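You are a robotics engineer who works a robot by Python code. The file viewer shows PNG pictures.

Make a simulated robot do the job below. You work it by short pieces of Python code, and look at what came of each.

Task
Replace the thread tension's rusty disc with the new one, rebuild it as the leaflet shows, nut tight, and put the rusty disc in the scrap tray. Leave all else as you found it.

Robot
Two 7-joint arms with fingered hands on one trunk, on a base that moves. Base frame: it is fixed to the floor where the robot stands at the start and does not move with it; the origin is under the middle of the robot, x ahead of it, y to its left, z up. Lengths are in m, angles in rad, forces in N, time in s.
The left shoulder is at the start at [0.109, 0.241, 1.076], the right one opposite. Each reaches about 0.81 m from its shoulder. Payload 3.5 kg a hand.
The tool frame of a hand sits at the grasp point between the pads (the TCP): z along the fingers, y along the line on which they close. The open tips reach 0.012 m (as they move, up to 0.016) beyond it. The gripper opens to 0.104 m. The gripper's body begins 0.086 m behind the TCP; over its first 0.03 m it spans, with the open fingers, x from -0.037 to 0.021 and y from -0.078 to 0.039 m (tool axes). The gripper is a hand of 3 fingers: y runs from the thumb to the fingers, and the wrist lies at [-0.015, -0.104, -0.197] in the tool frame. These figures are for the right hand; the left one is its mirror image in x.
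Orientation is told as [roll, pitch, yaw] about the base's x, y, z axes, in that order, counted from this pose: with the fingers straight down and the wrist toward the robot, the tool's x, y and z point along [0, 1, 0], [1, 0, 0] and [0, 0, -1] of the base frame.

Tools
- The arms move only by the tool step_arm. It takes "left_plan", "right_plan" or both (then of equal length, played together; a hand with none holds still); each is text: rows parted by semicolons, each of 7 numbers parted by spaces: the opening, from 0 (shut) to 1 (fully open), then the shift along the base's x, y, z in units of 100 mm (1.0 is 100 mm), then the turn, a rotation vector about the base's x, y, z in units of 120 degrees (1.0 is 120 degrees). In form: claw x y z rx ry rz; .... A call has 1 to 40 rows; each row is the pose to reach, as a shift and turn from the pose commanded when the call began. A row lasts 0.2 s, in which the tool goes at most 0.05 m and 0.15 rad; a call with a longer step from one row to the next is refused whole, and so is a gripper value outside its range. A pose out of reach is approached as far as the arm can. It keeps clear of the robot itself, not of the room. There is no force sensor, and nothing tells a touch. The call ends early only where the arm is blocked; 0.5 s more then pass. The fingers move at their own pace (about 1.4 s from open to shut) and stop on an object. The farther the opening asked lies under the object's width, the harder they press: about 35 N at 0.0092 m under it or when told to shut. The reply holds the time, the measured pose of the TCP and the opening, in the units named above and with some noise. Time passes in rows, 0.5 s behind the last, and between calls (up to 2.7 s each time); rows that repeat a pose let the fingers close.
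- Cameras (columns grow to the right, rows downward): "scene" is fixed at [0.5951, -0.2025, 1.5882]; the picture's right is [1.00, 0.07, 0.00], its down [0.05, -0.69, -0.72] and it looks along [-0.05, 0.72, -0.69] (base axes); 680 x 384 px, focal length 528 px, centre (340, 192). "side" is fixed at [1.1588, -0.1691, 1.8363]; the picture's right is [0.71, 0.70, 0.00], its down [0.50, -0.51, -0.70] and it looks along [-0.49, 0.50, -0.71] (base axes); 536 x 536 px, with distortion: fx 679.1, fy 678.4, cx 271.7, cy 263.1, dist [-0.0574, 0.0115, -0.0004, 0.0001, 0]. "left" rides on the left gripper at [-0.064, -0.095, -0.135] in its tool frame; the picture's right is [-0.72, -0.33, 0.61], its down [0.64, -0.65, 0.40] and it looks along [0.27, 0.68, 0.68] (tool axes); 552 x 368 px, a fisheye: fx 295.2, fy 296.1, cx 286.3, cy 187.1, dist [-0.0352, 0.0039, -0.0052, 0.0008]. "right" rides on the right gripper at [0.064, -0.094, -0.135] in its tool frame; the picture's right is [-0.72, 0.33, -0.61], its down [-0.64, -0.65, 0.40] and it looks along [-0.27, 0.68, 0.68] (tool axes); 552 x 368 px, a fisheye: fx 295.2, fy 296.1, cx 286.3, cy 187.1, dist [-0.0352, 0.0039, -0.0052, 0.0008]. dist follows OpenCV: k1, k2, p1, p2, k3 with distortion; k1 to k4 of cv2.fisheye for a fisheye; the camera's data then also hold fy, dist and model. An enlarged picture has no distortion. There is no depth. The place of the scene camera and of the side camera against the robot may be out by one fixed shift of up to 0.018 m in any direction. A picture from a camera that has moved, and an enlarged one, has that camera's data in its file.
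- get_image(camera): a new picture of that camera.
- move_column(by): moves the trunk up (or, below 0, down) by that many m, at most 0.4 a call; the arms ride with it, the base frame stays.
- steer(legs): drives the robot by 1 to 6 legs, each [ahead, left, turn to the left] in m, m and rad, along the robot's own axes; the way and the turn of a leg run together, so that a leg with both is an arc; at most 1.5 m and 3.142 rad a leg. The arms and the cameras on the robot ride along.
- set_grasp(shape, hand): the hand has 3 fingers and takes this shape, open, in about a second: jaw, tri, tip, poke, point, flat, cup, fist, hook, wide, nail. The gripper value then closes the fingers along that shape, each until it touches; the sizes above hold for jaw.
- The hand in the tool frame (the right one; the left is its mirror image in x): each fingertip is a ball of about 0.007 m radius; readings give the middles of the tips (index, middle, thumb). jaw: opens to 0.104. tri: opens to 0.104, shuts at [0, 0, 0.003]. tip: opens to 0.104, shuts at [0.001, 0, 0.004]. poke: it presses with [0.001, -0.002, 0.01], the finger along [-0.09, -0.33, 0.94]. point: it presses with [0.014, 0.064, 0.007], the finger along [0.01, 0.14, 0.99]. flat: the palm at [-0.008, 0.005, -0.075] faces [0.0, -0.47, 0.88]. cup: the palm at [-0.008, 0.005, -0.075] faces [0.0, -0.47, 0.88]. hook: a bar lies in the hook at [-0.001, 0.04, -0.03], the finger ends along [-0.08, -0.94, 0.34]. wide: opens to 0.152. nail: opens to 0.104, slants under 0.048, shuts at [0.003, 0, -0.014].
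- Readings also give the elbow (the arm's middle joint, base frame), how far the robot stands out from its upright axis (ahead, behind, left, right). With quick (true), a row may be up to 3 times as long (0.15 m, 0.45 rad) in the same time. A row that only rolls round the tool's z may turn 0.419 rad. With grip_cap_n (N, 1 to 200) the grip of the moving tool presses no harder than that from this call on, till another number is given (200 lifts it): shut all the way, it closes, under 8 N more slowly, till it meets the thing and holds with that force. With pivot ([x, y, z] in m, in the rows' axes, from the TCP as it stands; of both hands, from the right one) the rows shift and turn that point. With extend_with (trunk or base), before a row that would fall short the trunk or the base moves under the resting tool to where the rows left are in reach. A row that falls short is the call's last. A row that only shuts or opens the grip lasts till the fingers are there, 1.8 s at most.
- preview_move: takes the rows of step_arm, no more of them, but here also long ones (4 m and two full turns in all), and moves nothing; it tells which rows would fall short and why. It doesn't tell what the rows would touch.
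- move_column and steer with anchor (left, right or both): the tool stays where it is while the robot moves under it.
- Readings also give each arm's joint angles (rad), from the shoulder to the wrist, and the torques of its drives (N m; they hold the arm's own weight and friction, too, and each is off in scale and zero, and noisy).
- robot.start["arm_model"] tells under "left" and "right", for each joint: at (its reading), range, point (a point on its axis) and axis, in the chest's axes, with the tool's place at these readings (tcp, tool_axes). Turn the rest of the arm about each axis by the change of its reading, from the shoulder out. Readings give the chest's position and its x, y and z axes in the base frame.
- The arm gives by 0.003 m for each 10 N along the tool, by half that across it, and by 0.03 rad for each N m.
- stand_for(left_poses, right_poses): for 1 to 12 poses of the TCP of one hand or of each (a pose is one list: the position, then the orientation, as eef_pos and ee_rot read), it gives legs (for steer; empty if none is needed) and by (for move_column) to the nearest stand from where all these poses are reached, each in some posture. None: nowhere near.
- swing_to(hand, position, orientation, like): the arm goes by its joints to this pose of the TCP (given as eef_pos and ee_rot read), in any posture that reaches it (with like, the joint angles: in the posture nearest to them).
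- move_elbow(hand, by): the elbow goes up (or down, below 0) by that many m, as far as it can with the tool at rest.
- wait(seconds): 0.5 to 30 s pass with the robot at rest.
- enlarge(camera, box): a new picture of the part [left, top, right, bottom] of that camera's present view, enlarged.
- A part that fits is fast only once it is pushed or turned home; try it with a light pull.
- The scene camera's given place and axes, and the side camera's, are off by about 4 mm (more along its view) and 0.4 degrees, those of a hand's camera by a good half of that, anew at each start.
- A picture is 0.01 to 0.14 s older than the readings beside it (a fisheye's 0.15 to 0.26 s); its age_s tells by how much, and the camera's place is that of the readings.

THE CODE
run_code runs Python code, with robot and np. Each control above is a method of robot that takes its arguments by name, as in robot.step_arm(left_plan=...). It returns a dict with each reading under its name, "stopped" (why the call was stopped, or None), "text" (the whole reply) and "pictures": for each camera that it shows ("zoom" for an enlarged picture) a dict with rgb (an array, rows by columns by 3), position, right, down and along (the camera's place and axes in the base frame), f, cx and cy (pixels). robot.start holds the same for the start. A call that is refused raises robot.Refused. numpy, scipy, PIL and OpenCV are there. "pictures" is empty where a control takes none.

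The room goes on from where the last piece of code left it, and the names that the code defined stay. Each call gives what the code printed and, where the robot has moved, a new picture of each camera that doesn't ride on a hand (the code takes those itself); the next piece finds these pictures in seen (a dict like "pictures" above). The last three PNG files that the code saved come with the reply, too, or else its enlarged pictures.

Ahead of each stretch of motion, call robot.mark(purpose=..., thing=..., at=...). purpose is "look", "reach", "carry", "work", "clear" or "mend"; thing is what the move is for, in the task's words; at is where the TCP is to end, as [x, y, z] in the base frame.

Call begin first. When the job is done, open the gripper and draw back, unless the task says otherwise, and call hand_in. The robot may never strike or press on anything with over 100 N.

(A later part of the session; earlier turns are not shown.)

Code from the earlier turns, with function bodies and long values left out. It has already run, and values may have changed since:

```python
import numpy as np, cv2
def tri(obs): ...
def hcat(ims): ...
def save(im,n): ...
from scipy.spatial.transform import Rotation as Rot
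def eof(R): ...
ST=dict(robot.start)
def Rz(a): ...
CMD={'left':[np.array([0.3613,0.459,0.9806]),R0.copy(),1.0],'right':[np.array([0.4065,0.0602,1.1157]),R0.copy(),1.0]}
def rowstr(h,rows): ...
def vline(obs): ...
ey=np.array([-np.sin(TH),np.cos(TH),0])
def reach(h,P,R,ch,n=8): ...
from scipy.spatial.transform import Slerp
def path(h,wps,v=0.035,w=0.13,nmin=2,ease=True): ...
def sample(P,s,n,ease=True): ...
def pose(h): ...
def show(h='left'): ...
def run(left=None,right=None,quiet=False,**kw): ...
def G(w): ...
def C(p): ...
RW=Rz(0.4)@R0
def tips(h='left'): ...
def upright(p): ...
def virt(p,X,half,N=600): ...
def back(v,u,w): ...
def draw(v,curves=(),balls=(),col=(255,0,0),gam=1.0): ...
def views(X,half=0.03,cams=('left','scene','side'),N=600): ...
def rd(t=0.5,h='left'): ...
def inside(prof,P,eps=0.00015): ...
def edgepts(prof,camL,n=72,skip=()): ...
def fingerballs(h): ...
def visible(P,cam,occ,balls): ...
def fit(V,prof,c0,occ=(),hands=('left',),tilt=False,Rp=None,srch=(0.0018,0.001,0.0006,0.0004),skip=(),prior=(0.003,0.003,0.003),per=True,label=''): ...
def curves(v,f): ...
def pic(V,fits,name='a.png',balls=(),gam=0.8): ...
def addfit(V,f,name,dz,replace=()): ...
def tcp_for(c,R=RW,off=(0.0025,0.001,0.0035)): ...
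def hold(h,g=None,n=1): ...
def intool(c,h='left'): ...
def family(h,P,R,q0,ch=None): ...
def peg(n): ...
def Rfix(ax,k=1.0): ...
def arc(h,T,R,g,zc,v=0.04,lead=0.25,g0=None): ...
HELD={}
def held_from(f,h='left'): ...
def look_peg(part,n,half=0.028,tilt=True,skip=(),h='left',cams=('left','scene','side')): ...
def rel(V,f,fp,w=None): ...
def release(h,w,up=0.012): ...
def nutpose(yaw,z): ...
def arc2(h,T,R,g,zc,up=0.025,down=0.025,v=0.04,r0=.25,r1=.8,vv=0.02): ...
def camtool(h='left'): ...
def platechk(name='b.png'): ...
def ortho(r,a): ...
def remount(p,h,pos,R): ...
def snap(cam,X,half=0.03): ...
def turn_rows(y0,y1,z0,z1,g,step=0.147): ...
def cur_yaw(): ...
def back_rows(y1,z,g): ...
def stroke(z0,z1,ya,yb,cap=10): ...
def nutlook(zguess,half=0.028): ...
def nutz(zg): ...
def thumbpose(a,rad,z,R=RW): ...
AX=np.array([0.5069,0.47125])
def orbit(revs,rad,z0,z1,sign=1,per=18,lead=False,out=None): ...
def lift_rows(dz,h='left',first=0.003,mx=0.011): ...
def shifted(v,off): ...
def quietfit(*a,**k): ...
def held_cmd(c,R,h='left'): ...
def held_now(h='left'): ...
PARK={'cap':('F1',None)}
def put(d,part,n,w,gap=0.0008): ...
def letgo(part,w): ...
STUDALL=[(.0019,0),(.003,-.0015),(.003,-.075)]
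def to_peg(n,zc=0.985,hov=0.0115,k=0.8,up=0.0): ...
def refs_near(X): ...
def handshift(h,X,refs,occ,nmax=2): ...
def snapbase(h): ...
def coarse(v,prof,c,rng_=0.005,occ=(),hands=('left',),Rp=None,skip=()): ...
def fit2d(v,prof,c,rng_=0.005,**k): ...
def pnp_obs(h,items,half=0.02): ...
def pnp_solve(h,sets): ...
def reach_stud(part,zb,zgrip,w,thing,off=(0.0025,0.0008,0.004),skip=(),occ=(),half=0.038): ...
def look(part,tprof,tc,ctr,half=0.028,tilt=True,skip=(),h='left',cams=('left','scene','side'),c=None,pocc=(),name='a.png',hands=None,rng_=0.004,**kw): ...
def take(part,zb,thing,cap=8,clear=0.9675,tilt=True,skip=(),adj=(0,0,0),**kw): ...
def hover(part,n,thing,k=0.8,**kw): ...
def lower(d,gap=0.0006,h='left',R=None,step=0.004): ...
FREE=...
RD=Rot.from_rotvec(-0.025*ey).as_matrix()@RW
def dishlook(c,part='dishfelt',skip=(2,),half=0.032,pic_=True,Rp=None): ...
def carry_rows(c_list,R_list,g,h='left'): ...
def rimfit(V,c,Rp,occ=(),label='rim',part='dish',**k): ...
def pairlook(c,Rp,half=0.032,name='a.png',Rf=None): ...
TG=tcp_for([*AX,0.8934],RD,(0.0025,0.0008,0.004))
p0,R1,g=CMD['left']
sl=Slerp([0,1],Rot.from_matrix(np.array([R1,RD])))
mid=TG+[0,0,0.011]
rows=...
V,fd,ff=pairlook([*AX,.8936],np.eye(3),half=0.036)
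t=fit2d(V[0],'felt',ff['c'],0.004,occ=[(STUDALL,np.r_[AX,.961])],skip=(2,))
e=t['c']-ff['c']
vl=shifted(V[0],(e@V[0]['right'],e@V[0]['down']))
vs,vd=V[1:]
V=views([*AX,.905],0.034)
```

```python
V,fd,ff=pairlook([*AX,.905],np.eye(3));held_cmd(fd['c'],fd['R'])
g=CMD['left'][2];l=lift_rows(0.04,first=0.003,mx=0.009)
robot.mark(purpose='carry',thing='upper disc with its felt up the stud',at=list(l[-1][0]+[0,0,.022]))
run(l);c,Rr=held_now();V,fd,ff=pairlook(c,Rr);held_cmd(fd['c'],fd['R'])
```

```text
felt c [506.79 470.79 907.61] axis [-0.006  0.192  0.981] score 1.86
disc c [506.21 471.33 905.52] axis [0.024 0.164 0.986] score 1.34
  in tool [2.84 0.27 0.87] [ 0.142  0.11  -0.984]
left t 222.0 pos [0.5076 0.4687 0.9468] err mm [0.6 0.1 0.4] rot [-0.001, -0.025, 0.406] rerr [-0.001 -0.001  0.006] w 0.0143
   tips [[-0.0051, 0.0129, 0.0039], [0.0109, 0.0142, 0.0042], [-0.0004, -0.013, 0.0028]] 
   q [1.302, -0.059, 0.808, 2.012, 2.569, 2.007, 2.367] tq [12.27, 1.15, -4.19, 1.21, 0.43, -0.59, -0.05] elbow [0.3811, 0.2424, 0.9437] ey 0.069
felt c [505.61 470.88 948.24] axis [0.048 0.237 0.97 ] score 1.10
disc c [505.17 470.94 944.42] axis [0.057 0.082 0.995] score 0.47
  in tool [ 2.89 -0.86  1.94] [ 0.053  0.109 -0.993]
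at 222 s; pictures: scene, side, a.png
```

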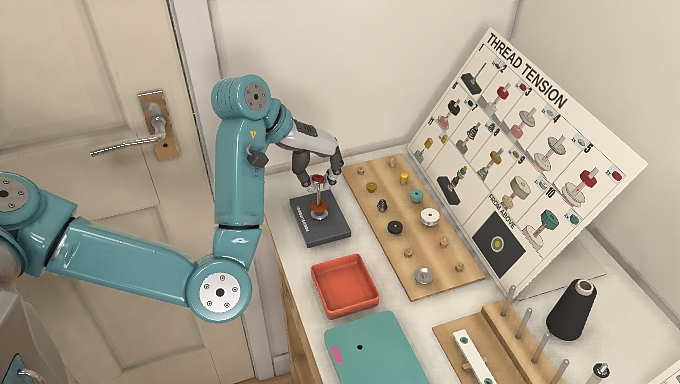

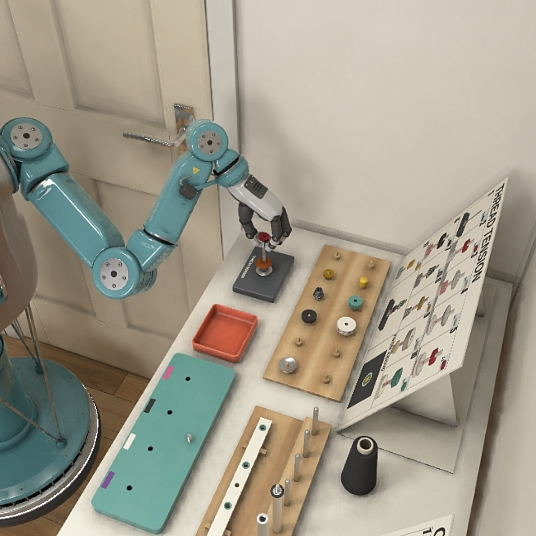

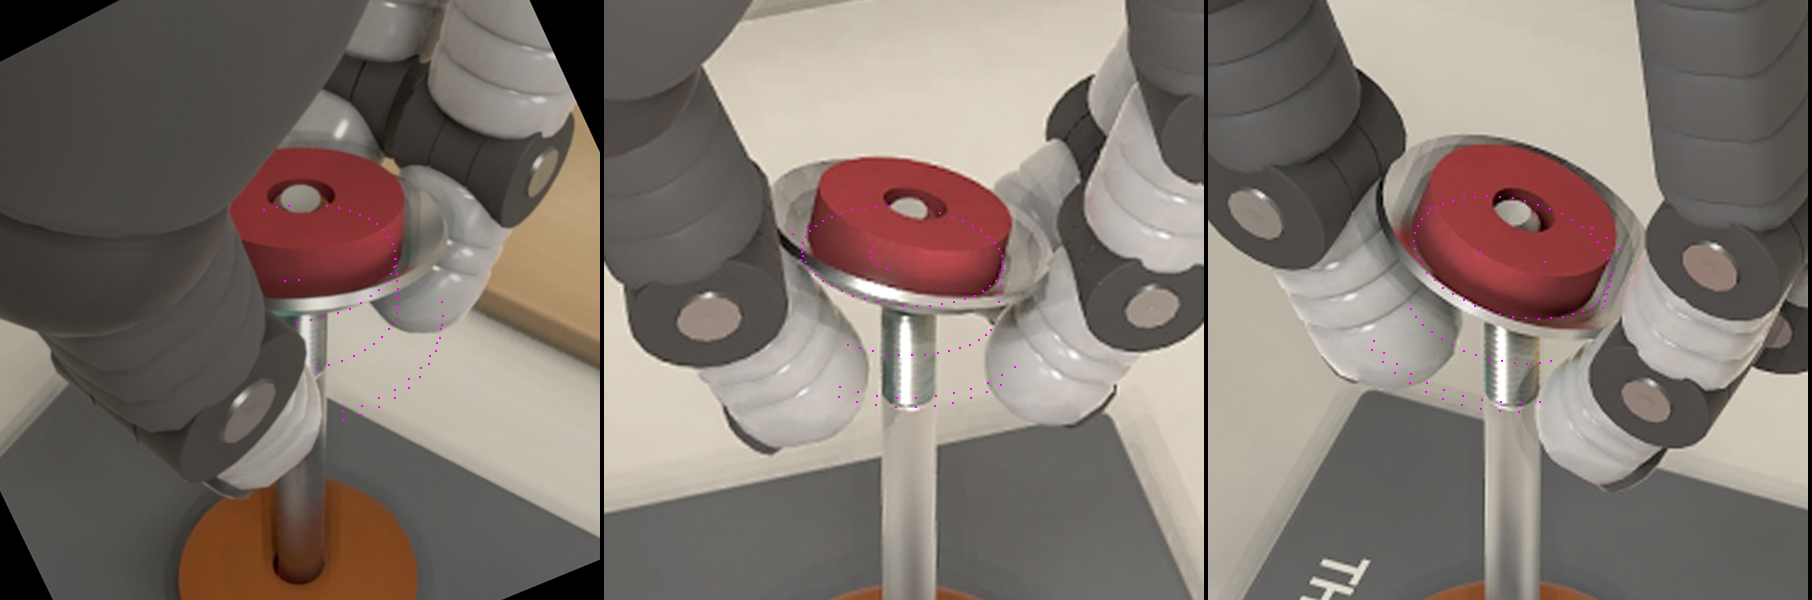

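```python
V,fd,ff=pairlook([*AX,.955],Rfix(np.array([.17,.28,.94])).T);held_cmd(fd['c'],fd['R'])
ax=fd['R'][:,2];R2=Rfix(ax)@CMD['left'][1];print(eof(R2))
for z in(0.945,0.98):
    print(robot.preview_move(left_plan=rowstr('left',carry_rows([[*AX,z]],[R2],g)))['text'][:150])
for yaw in(0,-.3):
    print(robot.preview_move(left_plan=rowstr('left',carry_rows([[*AX,.97],peg('N4')+[0,0,.01]],[R2,Rz(yaw)@R2],g)))['text'][:150])
```

```text
felt c [506.32 471.   955.72] axis [0.155 0.303 0.94 ] score 1.83
disc c [506.08 472.   954.07] axis [0.161 0.312 0.937] score 1.89
  in tool [ 3.52  0.63 -7.67] [ 0.225  0.293 -0.929]
[ 0.23178015 -0.29153523  0.36302895]
every row is in reach
left fingertips at the last pose, as now bent (base frame): [[0.524, 0.47, 0.937], [0.518, 0.486, 0.94], [0.498, 0.467, 0.93]]
every row is in reach
left fingertips at the last pose, as now bent (base frame): [[0.524, 0.47, 0.972], [0.518, 0.486, 0.975], [0.498, 0.467, 0.965]]
every row is in reach
left fingertips at the last pose, as now bent (base frame): [[0.688, 0.394, 0.868], [0.682, 0.409, 0.871], [0.662, 0.39, 0.862]]
every row is in reach
left fingertips at the last pose, as now bent (base frame): [[0.687, 0.389, 0.868], [0.686, 0.405, 0.871], [0.662, 0.393, 0.862]
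at 222 s; pictures: scene, side, a.png
```

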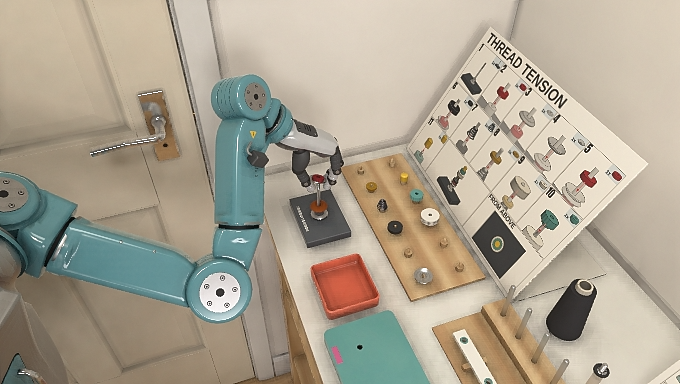

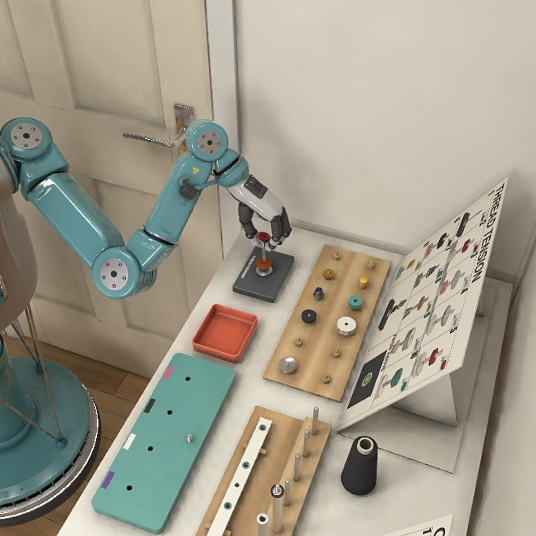

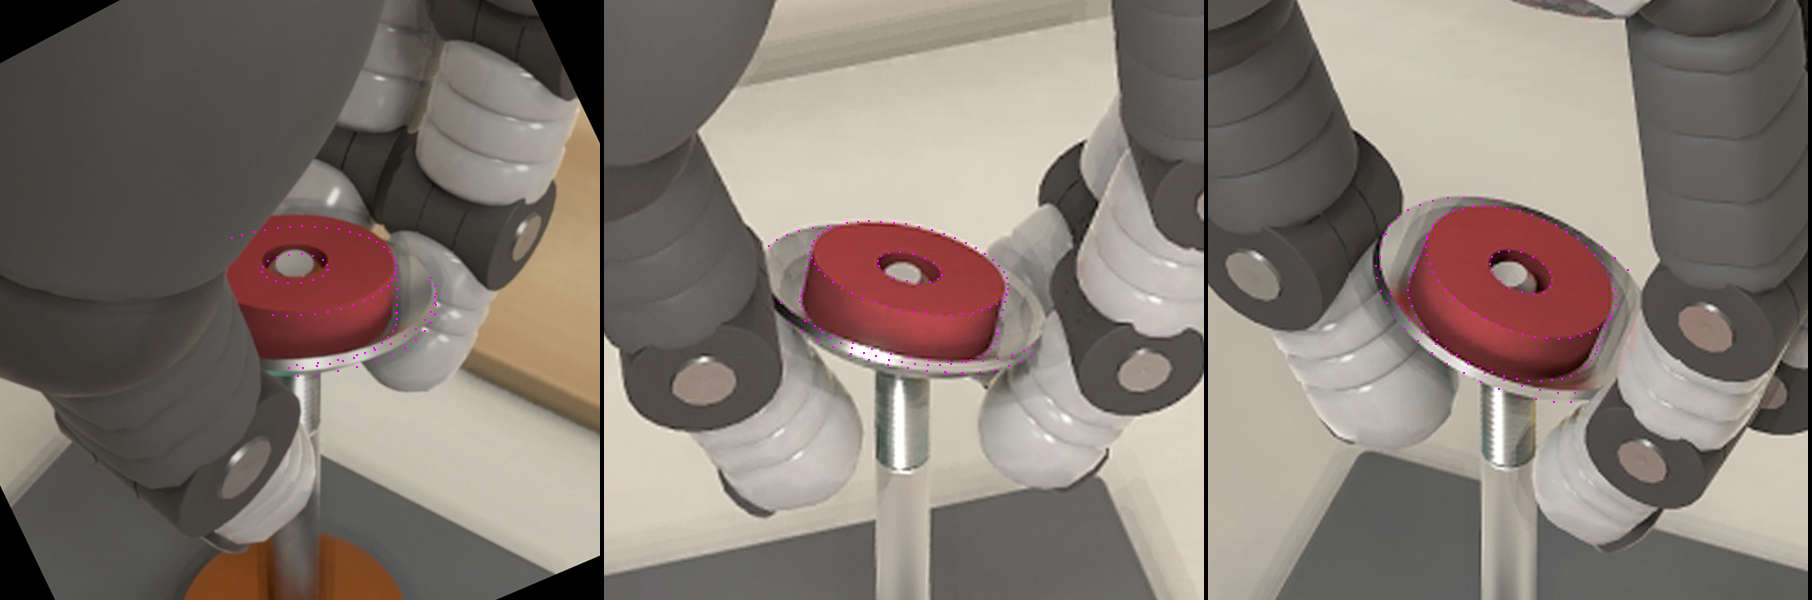

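```python
RD=Rot.from_rotvec(-0.025*ey).as_matrix()@RW
T=tcp_for([*AX,0.925],RD,(0.0028,0.0018,0.0));p0=CMD['left'][0]
robot.mark(purpose='mend',thing='let the upper disc settle in the fingers',at=list(T))
rows=[(p0+(T-p0)*s,RD,G(w)) for s,w in[(.15,.018),(.4,.018),(.65,.021),(.88,.0245),(1,.0245)]]
run(rows,grip_cap_n=1,quiet=True);rd(1.0)
V=views([*AX,.925],0.034);save(hcat([draw(v,[],[]) for v in V]),'a.png')
```

```text
left t 224.6 pos [0.5066 0.468  0.9248] err mm [ 0.3  0.  -0.2] rot [0.0, -0.025, 0.404] rerr [-0.    -0.     0.004] w 0.026
   tips [[-0.006, 0.0195, 0.0031], [0.0108, 0.0208, 0.0035], [0.0001, -0.0198, 0.0028]] 
   q [1.192, -0.035, 0.78, 2.037, 2.677, 2.009, 2.443] tq [12.33, 1.91, -3.19, 1.57, 0.47, -0.56, -0.09] elbow [0.3678, 0.2484, 0.9137] ey 0.080
at 225 s; pictures: scene, side, a.png
```

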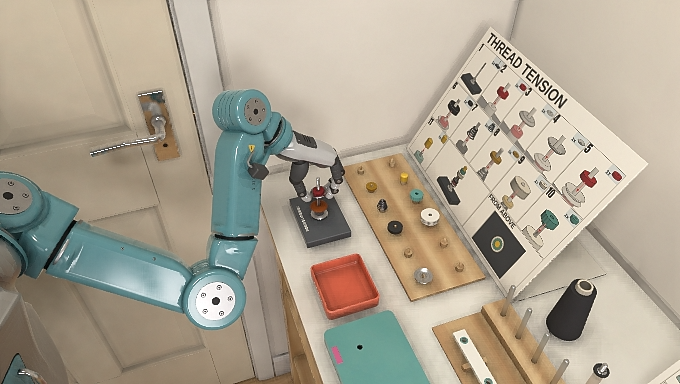

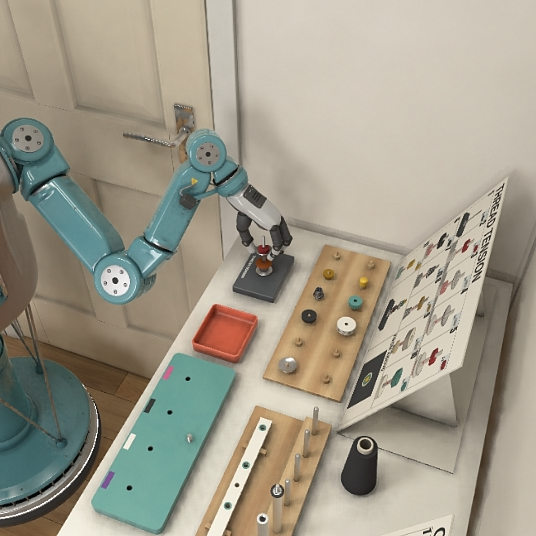

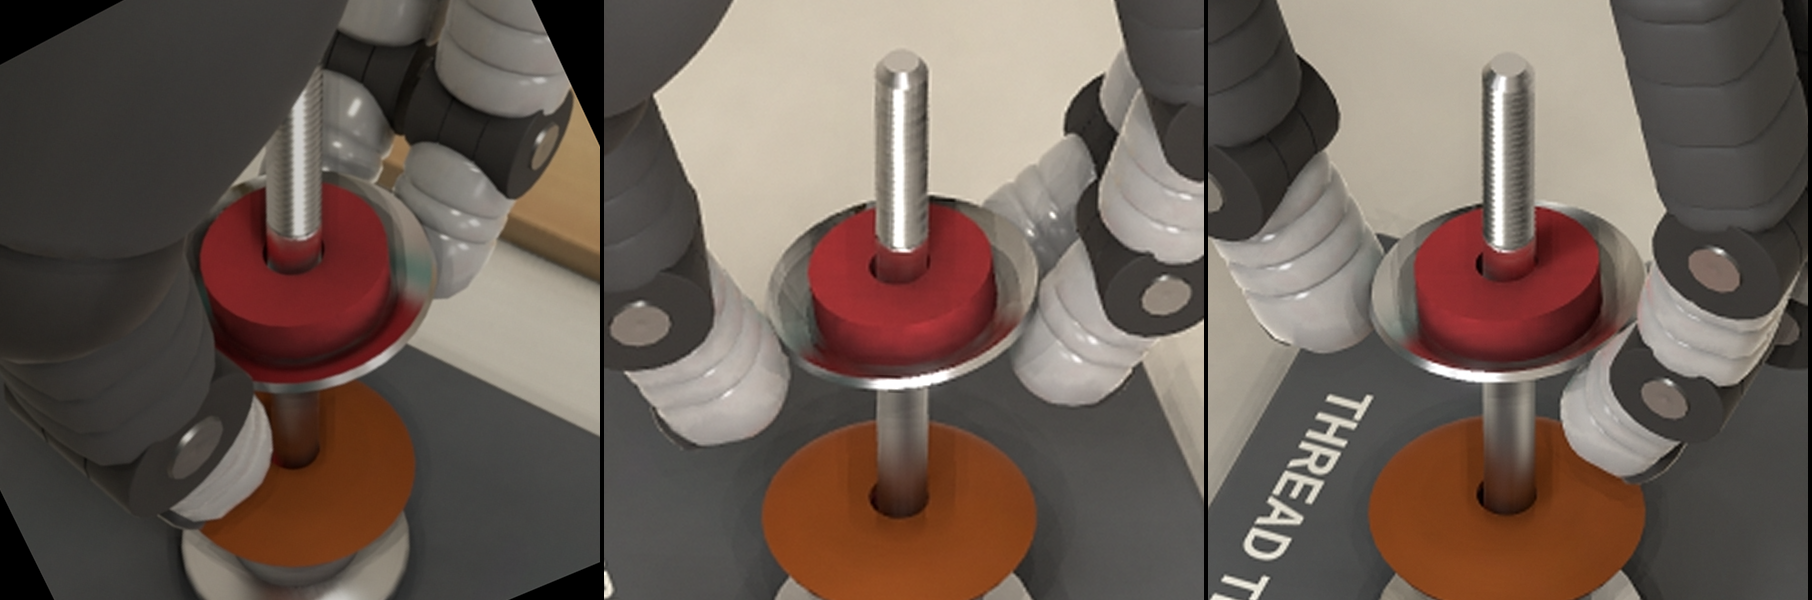

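```python
V,fd,ff=pairlook([*AX,.9235],Rfix(np.array([-.13,.03,.99])).T,name='b.png');held_cmd(fd['c'],fd['R'])
g=G(0.0213);p0=CMD['left'][0];sh=RD@[0,0.0006,0]
l=[(p0+sh+[0,0,z],RD,g) for z in(.002,.006,.011,.016,.020,.022)]
robot.mark(purpose='carry',thing='upper disc with its felt up the stud',at=list(l[-1][0]+[0,0,.028]))
run(l,grip_cap_n=1);c,Rr=held_now();V,fd,ff=pairlook(c+[0,0,.001],Rr);held_cmd(fd['c'],fd['R'])
rd(1.5);V,fd,ff=pairlook(fd['c'],fd['R']);held_cmd(fd['c'],fd['R'])
```

```text
felt c [507.42 470.9  924.82] axis [-0.142  0.034  0.989] score 1.81
disc c [507.23 471.07 923.55] axis [-0.136  0.041  0.99 ] score 1.89
  in tool [2.51 2.   1.46] [ 0.091 -0.084 -0.992]
left t 226.4 pos [0.5066 0.4685 0.9477] err mm [-0.3  0.3  0.7] rot [0.0, -0.025, 0.404] rerr [-0.    -0.     0.004] w 0.0266
   tips [[-0.0062, 0.0213, 0.0043], [0.0108, 0.0208, 0.0035], [0.0001, -0.0198, 0.0028]] 
   q [1.304, -0.065, 0.812, 2.018, 2.564, 2.009, 2.36] tq [12.37, 1.35, -3.67, 0.78, 0.54, -0.65, -0.08] elbow [0.3803, 0.2431, 0.9427] ey 0.070
felt c [507.29 471.59 946.47] axis [-0.034 -0.027  0.999] score 1.83
disc c [507.39 471.76 945.11] axis [-0.035 -0.036  0.999] score 1.77
  in tool [3.08 1.8  1.91] [-0.02  -0.021 -1.   ]
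left t 227.9 pos [0.5066 0.4685 0.9476] err mm [-0.3  0.3  0.6] rot [0.0, -0.025, 0.406] rerr [-0.    -0.     0.006] w 0.0266
   tips [[-0.0062, 0.0213, 0.0043], [0.0108, 0.0208, 0.0035], [0.0, -0.0191, 0.0035]] 
   q [1.304, -0.065, 0.81, 2.018, 2.564, 2.009, 2.36] tq [12.79, 1.82, -3.78, 0.93, 0.57, -0.54, -0.08] elbow [0.3845, 0.2438, 0.9413] ey 0.069
felt c [507.19 471.63 946.61] axis [-0.034 -0.019  0.999] score 1.80
disc c [507.32 471.73 945.31] axis [-0.035 -0.027  0.999] score 1.80
  in tool [3.08 1.73 1.7 ] [-0.011 -0.018 -1.   ]
at 228 s; pictures: scene, side, b.png, a.png
```

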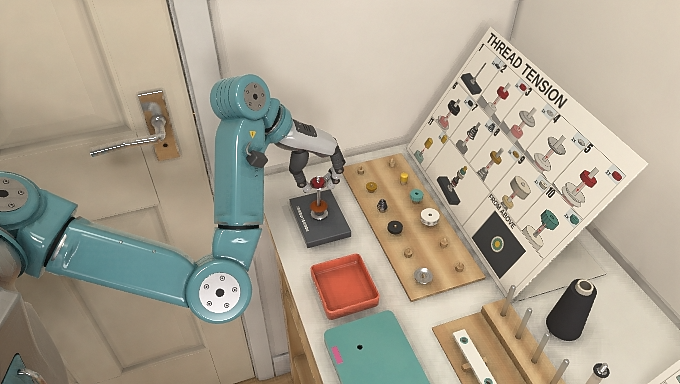

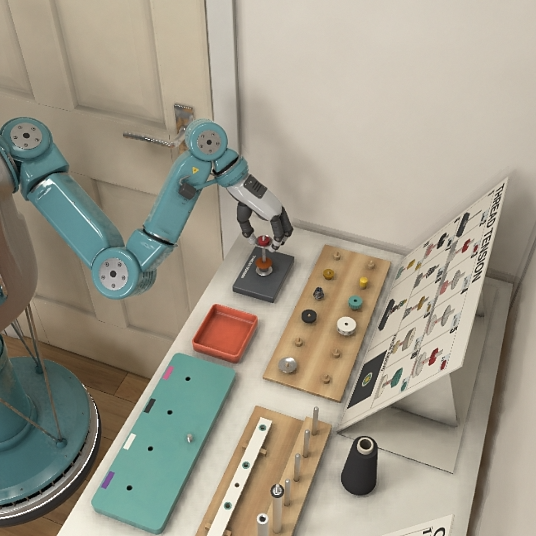

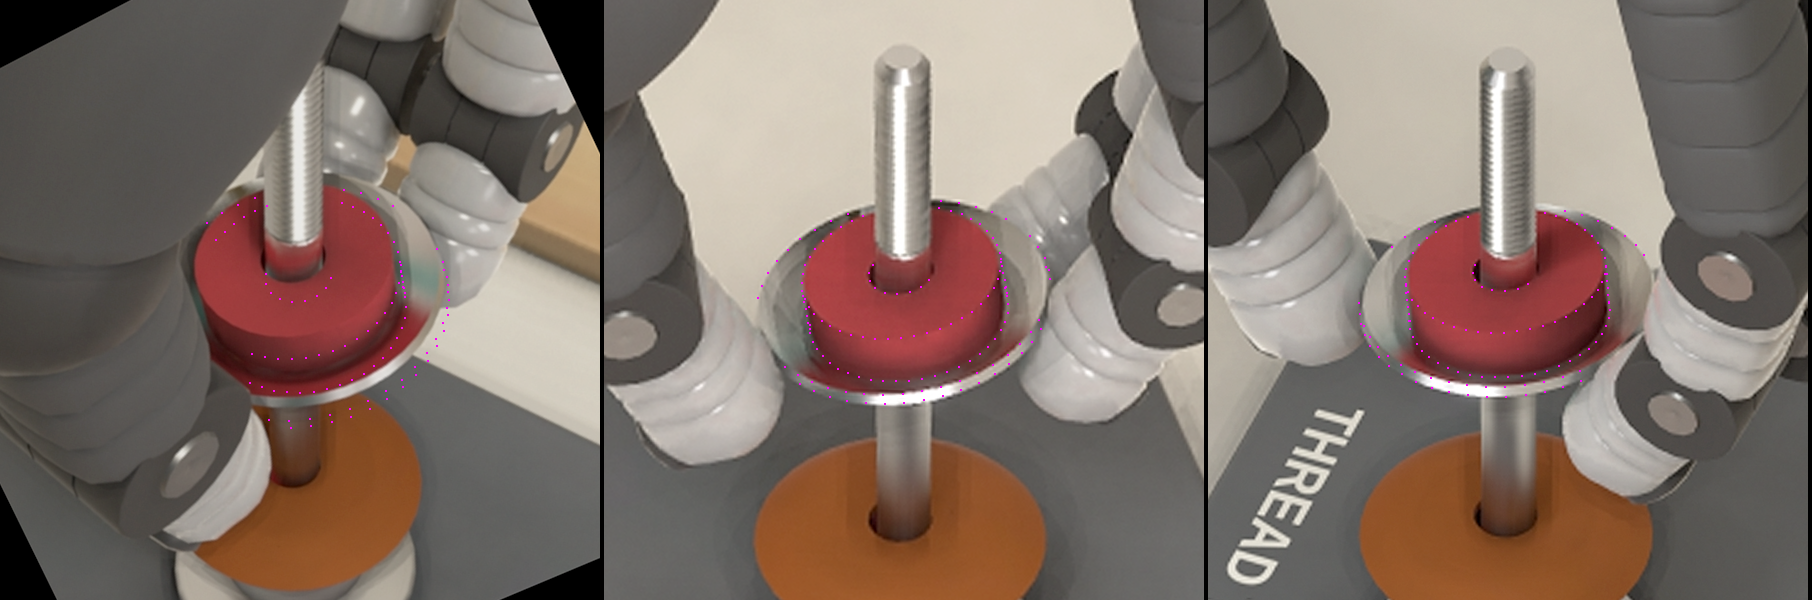

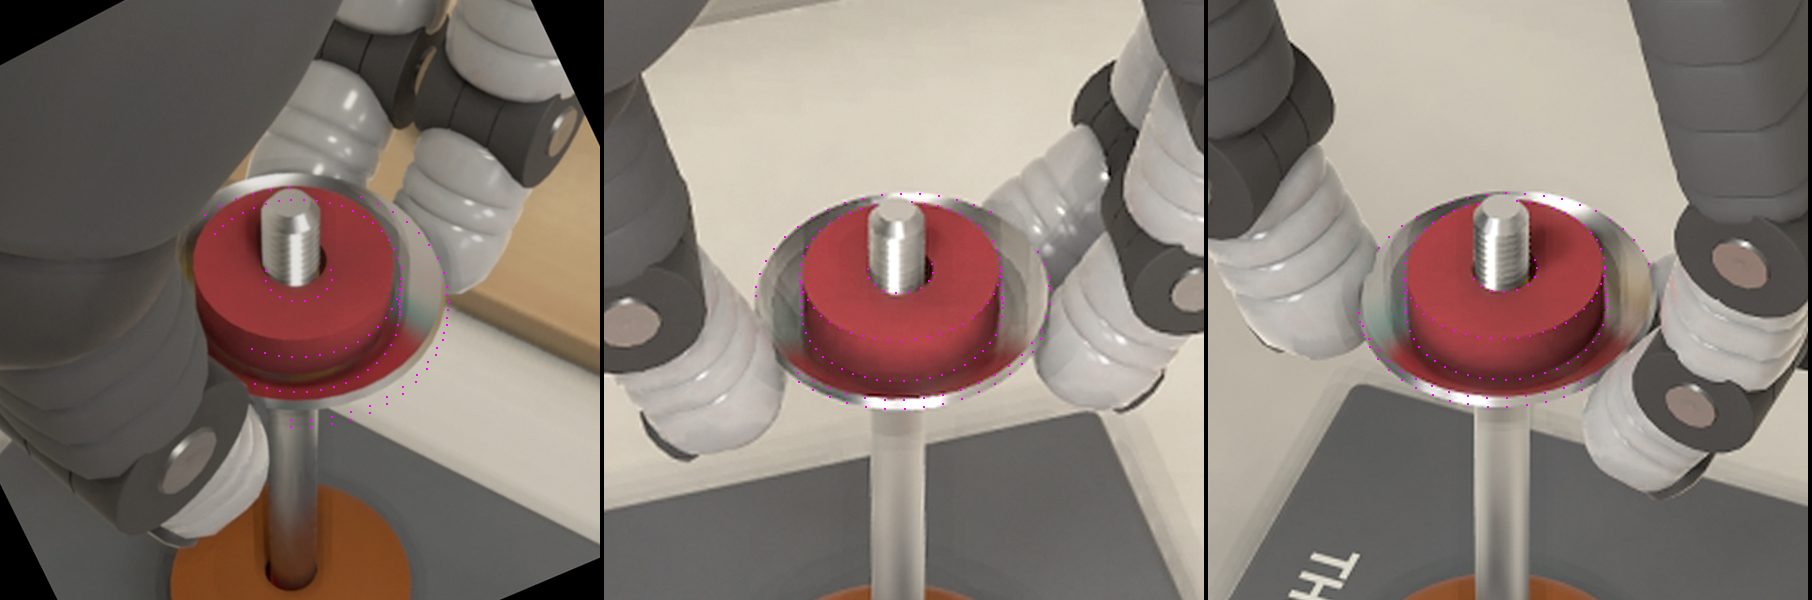

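```python
p0=CMD['left'][0];l=[(p0+[0,0,z],RD,g) for z in(.002,.005,.009,.013,.017,.021,.026,.031,.034)]
robot.mark(purpose='carry',thing='upper disc with its felt off the stud',at=list(l[-1][0]))
run(l,quiet=True);c,Rr=held_now();V,fd,ff=pairlook(c,Rr,name='b.png');held_cmd(fd['c'],fd['R'])
def gentle(h,T,R,zc,v=0.022,vv=0.008,up=0.0): return arc2(h,T,R,CMD[h][2],zc,up=up,down=0.03,v=v,vv=vv)
def eased(h,rows,n):
    P=[CMD[h]]+[list(r) for r in rows];s=np.r_[0,np.cumsum([np.linalg.norm(b[0]-a[0])+0.1*np.linalg.norm(Rot.from_matrix(b[1]@a[1].T).as_rotvec())+1e-6 for a,b in zip(P,P[1:])])]
    t=np.arange(1,n+1)/n;t=(t-0.9*np.sin(2*np.pi*t)/(2*np.pi))*s[-1];sl=Slerp(s,Rot.from_matrix(np.array([a[1] for a in P])))
    return [(np.array([np.interp(x,s,[a[0][k] for a in P]) for k in range(3)]),sl(min(x,s[-1])).as_matrix(),float(np.interp(x,s,[a[2] for a in P]))) for x in t]
if fd['R'][2,2]>0.985 and abs(HELD['left'][0][2]-0.0015)<0.003:
    Rp=Rfix(fd['R'][:,2],0.8)@RD;T=peg('N4')+[0,0,0.0125]-Rp@HELD['left'][0]-[0.0003,0.0005,0]
    robot.mark(purpose='carry',thing='upper disc with its felt to a peg',at=list(T-[0,0,.009]))
    run(eased('left',gentle('left',T,Rp,CMD['left'][0][2]),16));rd()
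    c,Rr=held_now();V,fd,ff=pairlook(c,Rr);held_cmd(fd['c'],fd['R']);d=fd['c']-peg('N4');print(d*1e3,(ff['c']-peg('N4'))*1e3)
```

```text
felt c [507.11 472.48 980.26] axis [-0.027 -0.02   0.999] score 1.92
disc c [507.   472.59 978.83] axis [-0.034 -0.016  0.999] score 1.74
  in tool [3.99 1.76 2.19] [-0.001 -0.012 -1.   ]
left t 233.5 pos [0.671  0.3893 0.8813] err mm [-0.2 -0.3  0. ] rot [-0.003, 0.008, 0.401] rerr [-0.003  0.002  0.001] w 0.0264
   tips [[-0.0062, 0.0213, 0.0043], [0.0107, 0.018, 0.0037], [0.0, -0.0191, 0.0035]] 
   q [1.21, -0.033, 0.468, 1.424, 2.745, 1.621, 2.985] tq [15.39, 0.89, -2.15, 3.3, 0.27, -0.72, -0.11] elbow [0.3702, 0.248, 0.9239] ey 0.079
left t 234.0 pos [0.671  0.3893 0.8814] err mm [-0.2 -0.3  0.1] rot [-0.003, 0.008, 0.401] rerr [-0.003  0.002  0.001] w 0.0264
   tips [[-0.0062, 0.0213, 0.0043], [0.0107, 0.018, 0.0037], [0.0, -0.0191, 0.0035]] 
   q [1.21, -0.033, 0.468, 1.424, 2.744, 1.621, 2.985] tq [15.35, 1.29, -2.21, 3.14, 0.26, -0.69, -0.09] elbow [0.3702, 0.248, 0.9239] ey 0.079
felt c [672.51 394.41 881.31] axis [-0.009  0.003  1.   ] score 1.94
disc c [672.4  394.87 879.81] axis [-0.011 -0.006  1.   ] score 1.87
  in tool [4.38 3.18 1.47] [-0.002 -0.017 -1.   ]
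[ 0.86363958  0.40880458 13.20593214] [ 0.97224371 -0.04339558 14.71486538]
at 234 s; pictures: scene, side, b.png, a.png
```

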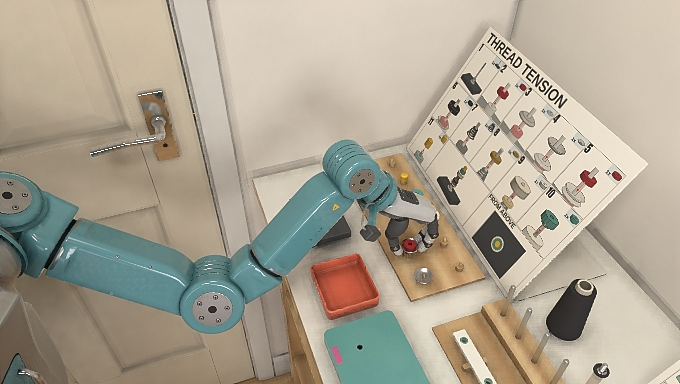

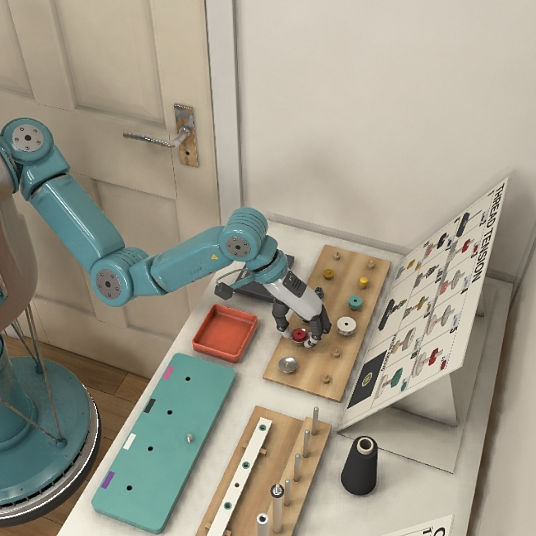

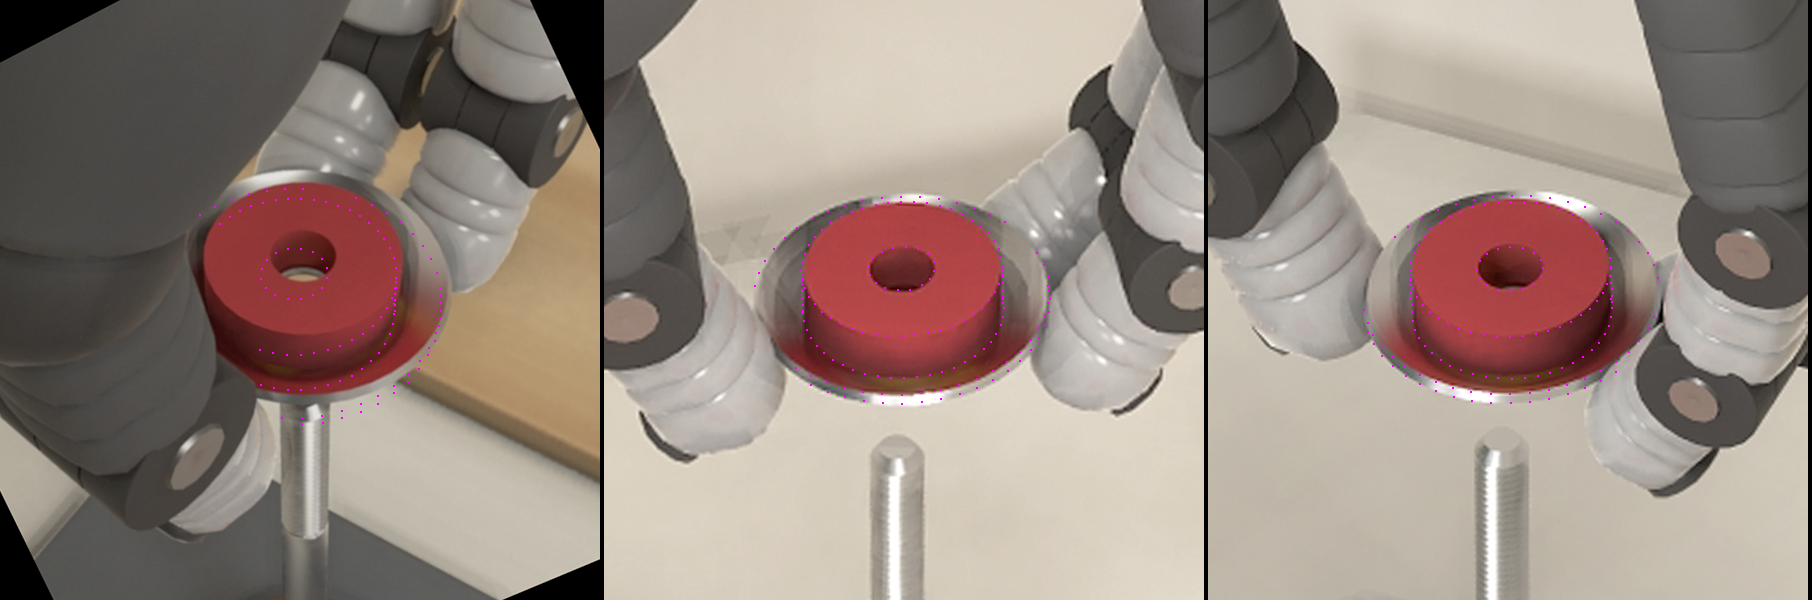

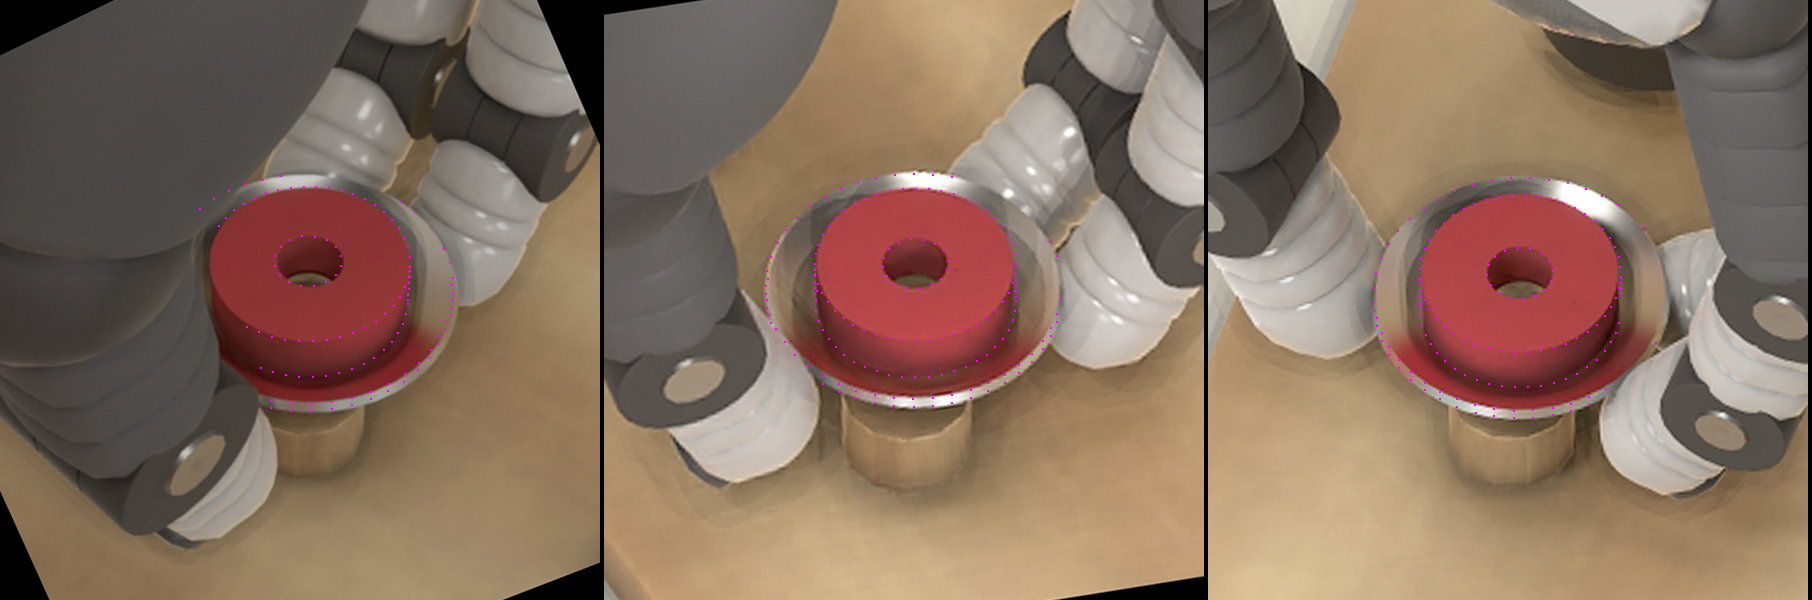

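```python
l=lower(np.r_[(d[:2]+(ff['c']-peg('N4'))[:2])/2,d[2]],0.0023,step=0.003)
robot.mark(purpose='carry',thing='upper disc with its felt onto the peg',at=list(l[-1][0]))
run(l,quiet=True);c,Rr=held_now();V,fd,ff=pairlook(c,Rr,name='b.png');e=fd['c']-peg('N4');print(e*1e3)
PARK['dishfelt']=('N4',(CMD['left'][0].copy(),CMD['left'][1].copy(),HELD['left']))
assert e[2]<0.004 and np.linalg.norm(e[:2])<0.0015
robot.mark(purpose='clear',thing='upper disc on its peg',at=list(CMD['left'][0]));run(hold('left',G(0.039)),quiet=True,grip_cap_n=8);FREE-={'N4'}
T=tcp_for([*AX,0.8875],RD,(0.0028,0.0015,0.004));robot.mark(purpose='reach',thing='rusty disc',at=list(T))
run(arc2('left',T,RD,G(0.037),0.995,vv=0.011,down=0.1),quiet=True);rd()
V=views([*AX,.892],0.036);fr_=rimfit(V[1:],[*AX,.8897],np.eye(3),[(STUDALL,np.r_[AX,.961])],'rusty','dome')
pic(V,[fr_],balls=tips())
Vq=views(peg('N4'),0.025,('scene','side'),400);save(hcat([v['rgb'] for v in Vq]+[v['rgb'] for v in views([*AX,.955],0.04,('scene','side'),400)]),'b.png')
```

```text
felt c [671.99 393.9  871.21] axis [-0.004  0.003  1.   ] score 1.94
disc c [671.88 394.4  869.65] axis [-0.002 -0.005  1.   ] score 1.92
[ 0.33572923 -0.05461213  3.05140167]
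left t 239.5 pos [0.5056 0.4688 0.8913] err mm [-0.9  0.8 -0.2] rot [-0.001, -0.025, 0.399] rerr [-0.001 -0.001 -0.001] w 0.0379
   tips [[-0.0057, 0.026, 0.0041], [0.011, 0.0264, 0.0045], [0.0002, -0.0261, 0.0025]] 
   q [1.082, -0.037, 0.794, 2.042, 2.777, 1.955, 2.496] tq [12.23, 2.06, -3.11, 2.02, 0.43, -0.54, -0.06] elbow [0.3438, 0.2535, 0.8915] ey 0.094
rusty c [506.34 471.67 889.  ] axis [0.001 0.001 1.   ] score 1.43
at 240 s; pictures: scene, side, a.png, b.png
```

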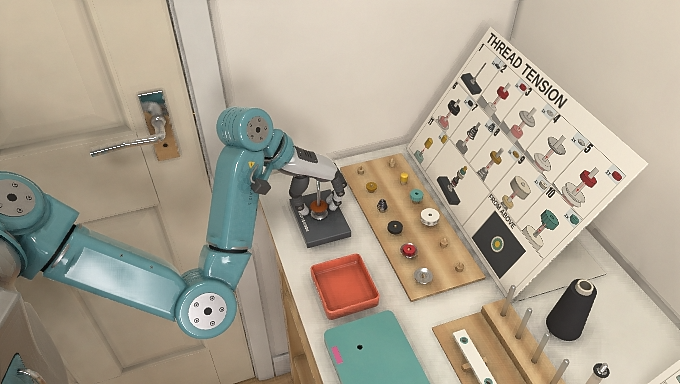

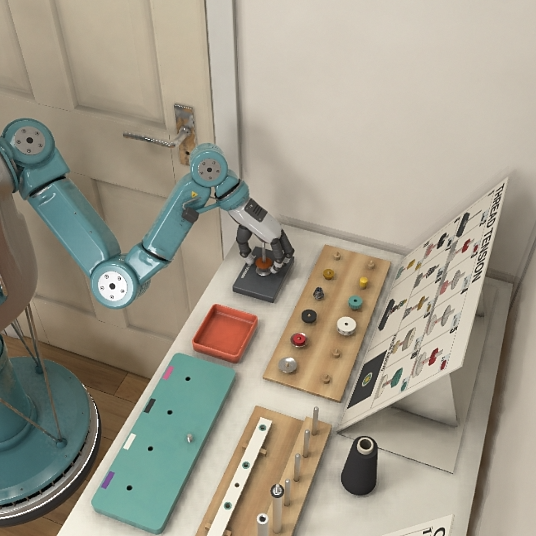

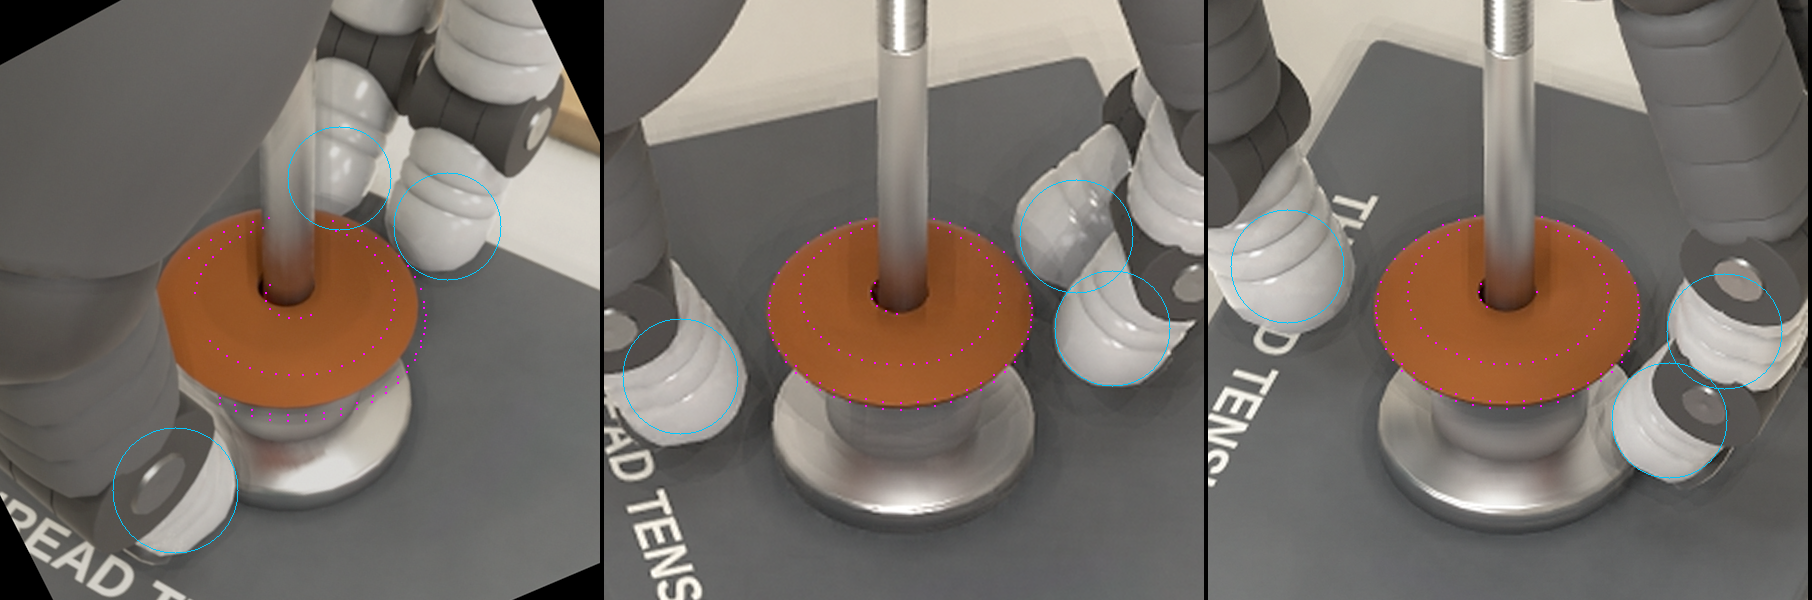

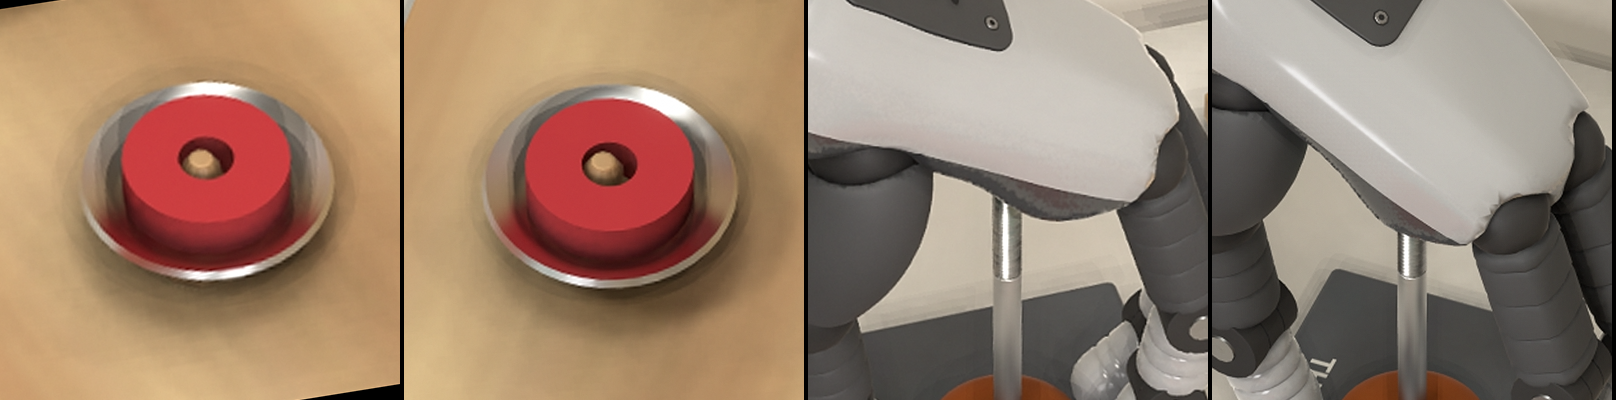

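```python
g=G(0.021)
run(hold('left',g),grip_cap_n=1)
for i in range(3):
    if ST['left_width']<0.0295: break
    rd(0.5)
held_cmd(fr_['c'],fr_['R'])
l=lift_rows(0.05,first=0.002,mx=0.009);robot.mark(purpose='carry',thing='rusty disc up the stud',at=list(l[-1][0]+[0,0,.036]))
run(l);c,Rr=held_now()
def disclook(part,c,Rp,occ=(),half=0.032,name='a.png',cams=('left','scene','side'),hands=('left',)):
    V=views(np.array(c)+[0,0,.002],half,cams);FX=[v for v in V if v['cam'] in('scene','side')]
    f=rimfit(FX,c,Rp,list(occ),part,part,hands=hands);pic(V,[f],name);return V,f
STO=[(STUDALL,np.r_[AX,.961])]
V,f=disclook('dome',c,Rr,STO);held_cmd(f['c'],f['R'])
```

```text
left t 240.8 pos [0.5059 0.4685 0.8909] err mm [-0.6  0.5 -0.6] rot [-0.001, -0.025, 0.399] rerr [-0.001 -0.001 -0.001] w 0.0263
   tips [[-0.0049, 0.0207, 0.004], [0.0114, 0.0205, 0.0043], [-0.0007, -0.02, 0.0029]] 
   q [1.082, -0.037, 0.794, 2.04, 2.777, 1.953, 2.498] tq [11.75, 2.51, -3.39, 1.82, 0.43, -0.52, -0.06] elbow [0.3438, 0.2535, 0.8915] ey 0.094
  in tool [3.4  1.19 2.49] [ 0.001  0.026 -1.   ]
left t 242.9 pos [0.5057 0.4687 0.942 ] err mm [-0.8  0.7  0.5] rot [-0.004, -0.021, 0.401] rerr [-0.006  0.002  0.001] w 0.0243
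   tips [[-0.0052, 0.0194, 0.005], [0.0121, 0.0196, 0.0042], [-0.0007, -0.02, 0.0029]] 
   q [1.285, -0.059, 0.815, 2.021, 2.583, 2.012, 2.367] tq [12.83, 2.55, -3.93, 1.38, 0.35, -0.33, -0.1] elbow [0.3805, 0.2434, 0.9415] ey 0.070
dome c [506.   471.17 940.8 ] axis [0.006 0.056 0.998] score 1.22
  in tool [3.07 0.73 0.68] [ 0.05   0.052 -0.997]
at 243 s; pictures: scene, side, a.png
```

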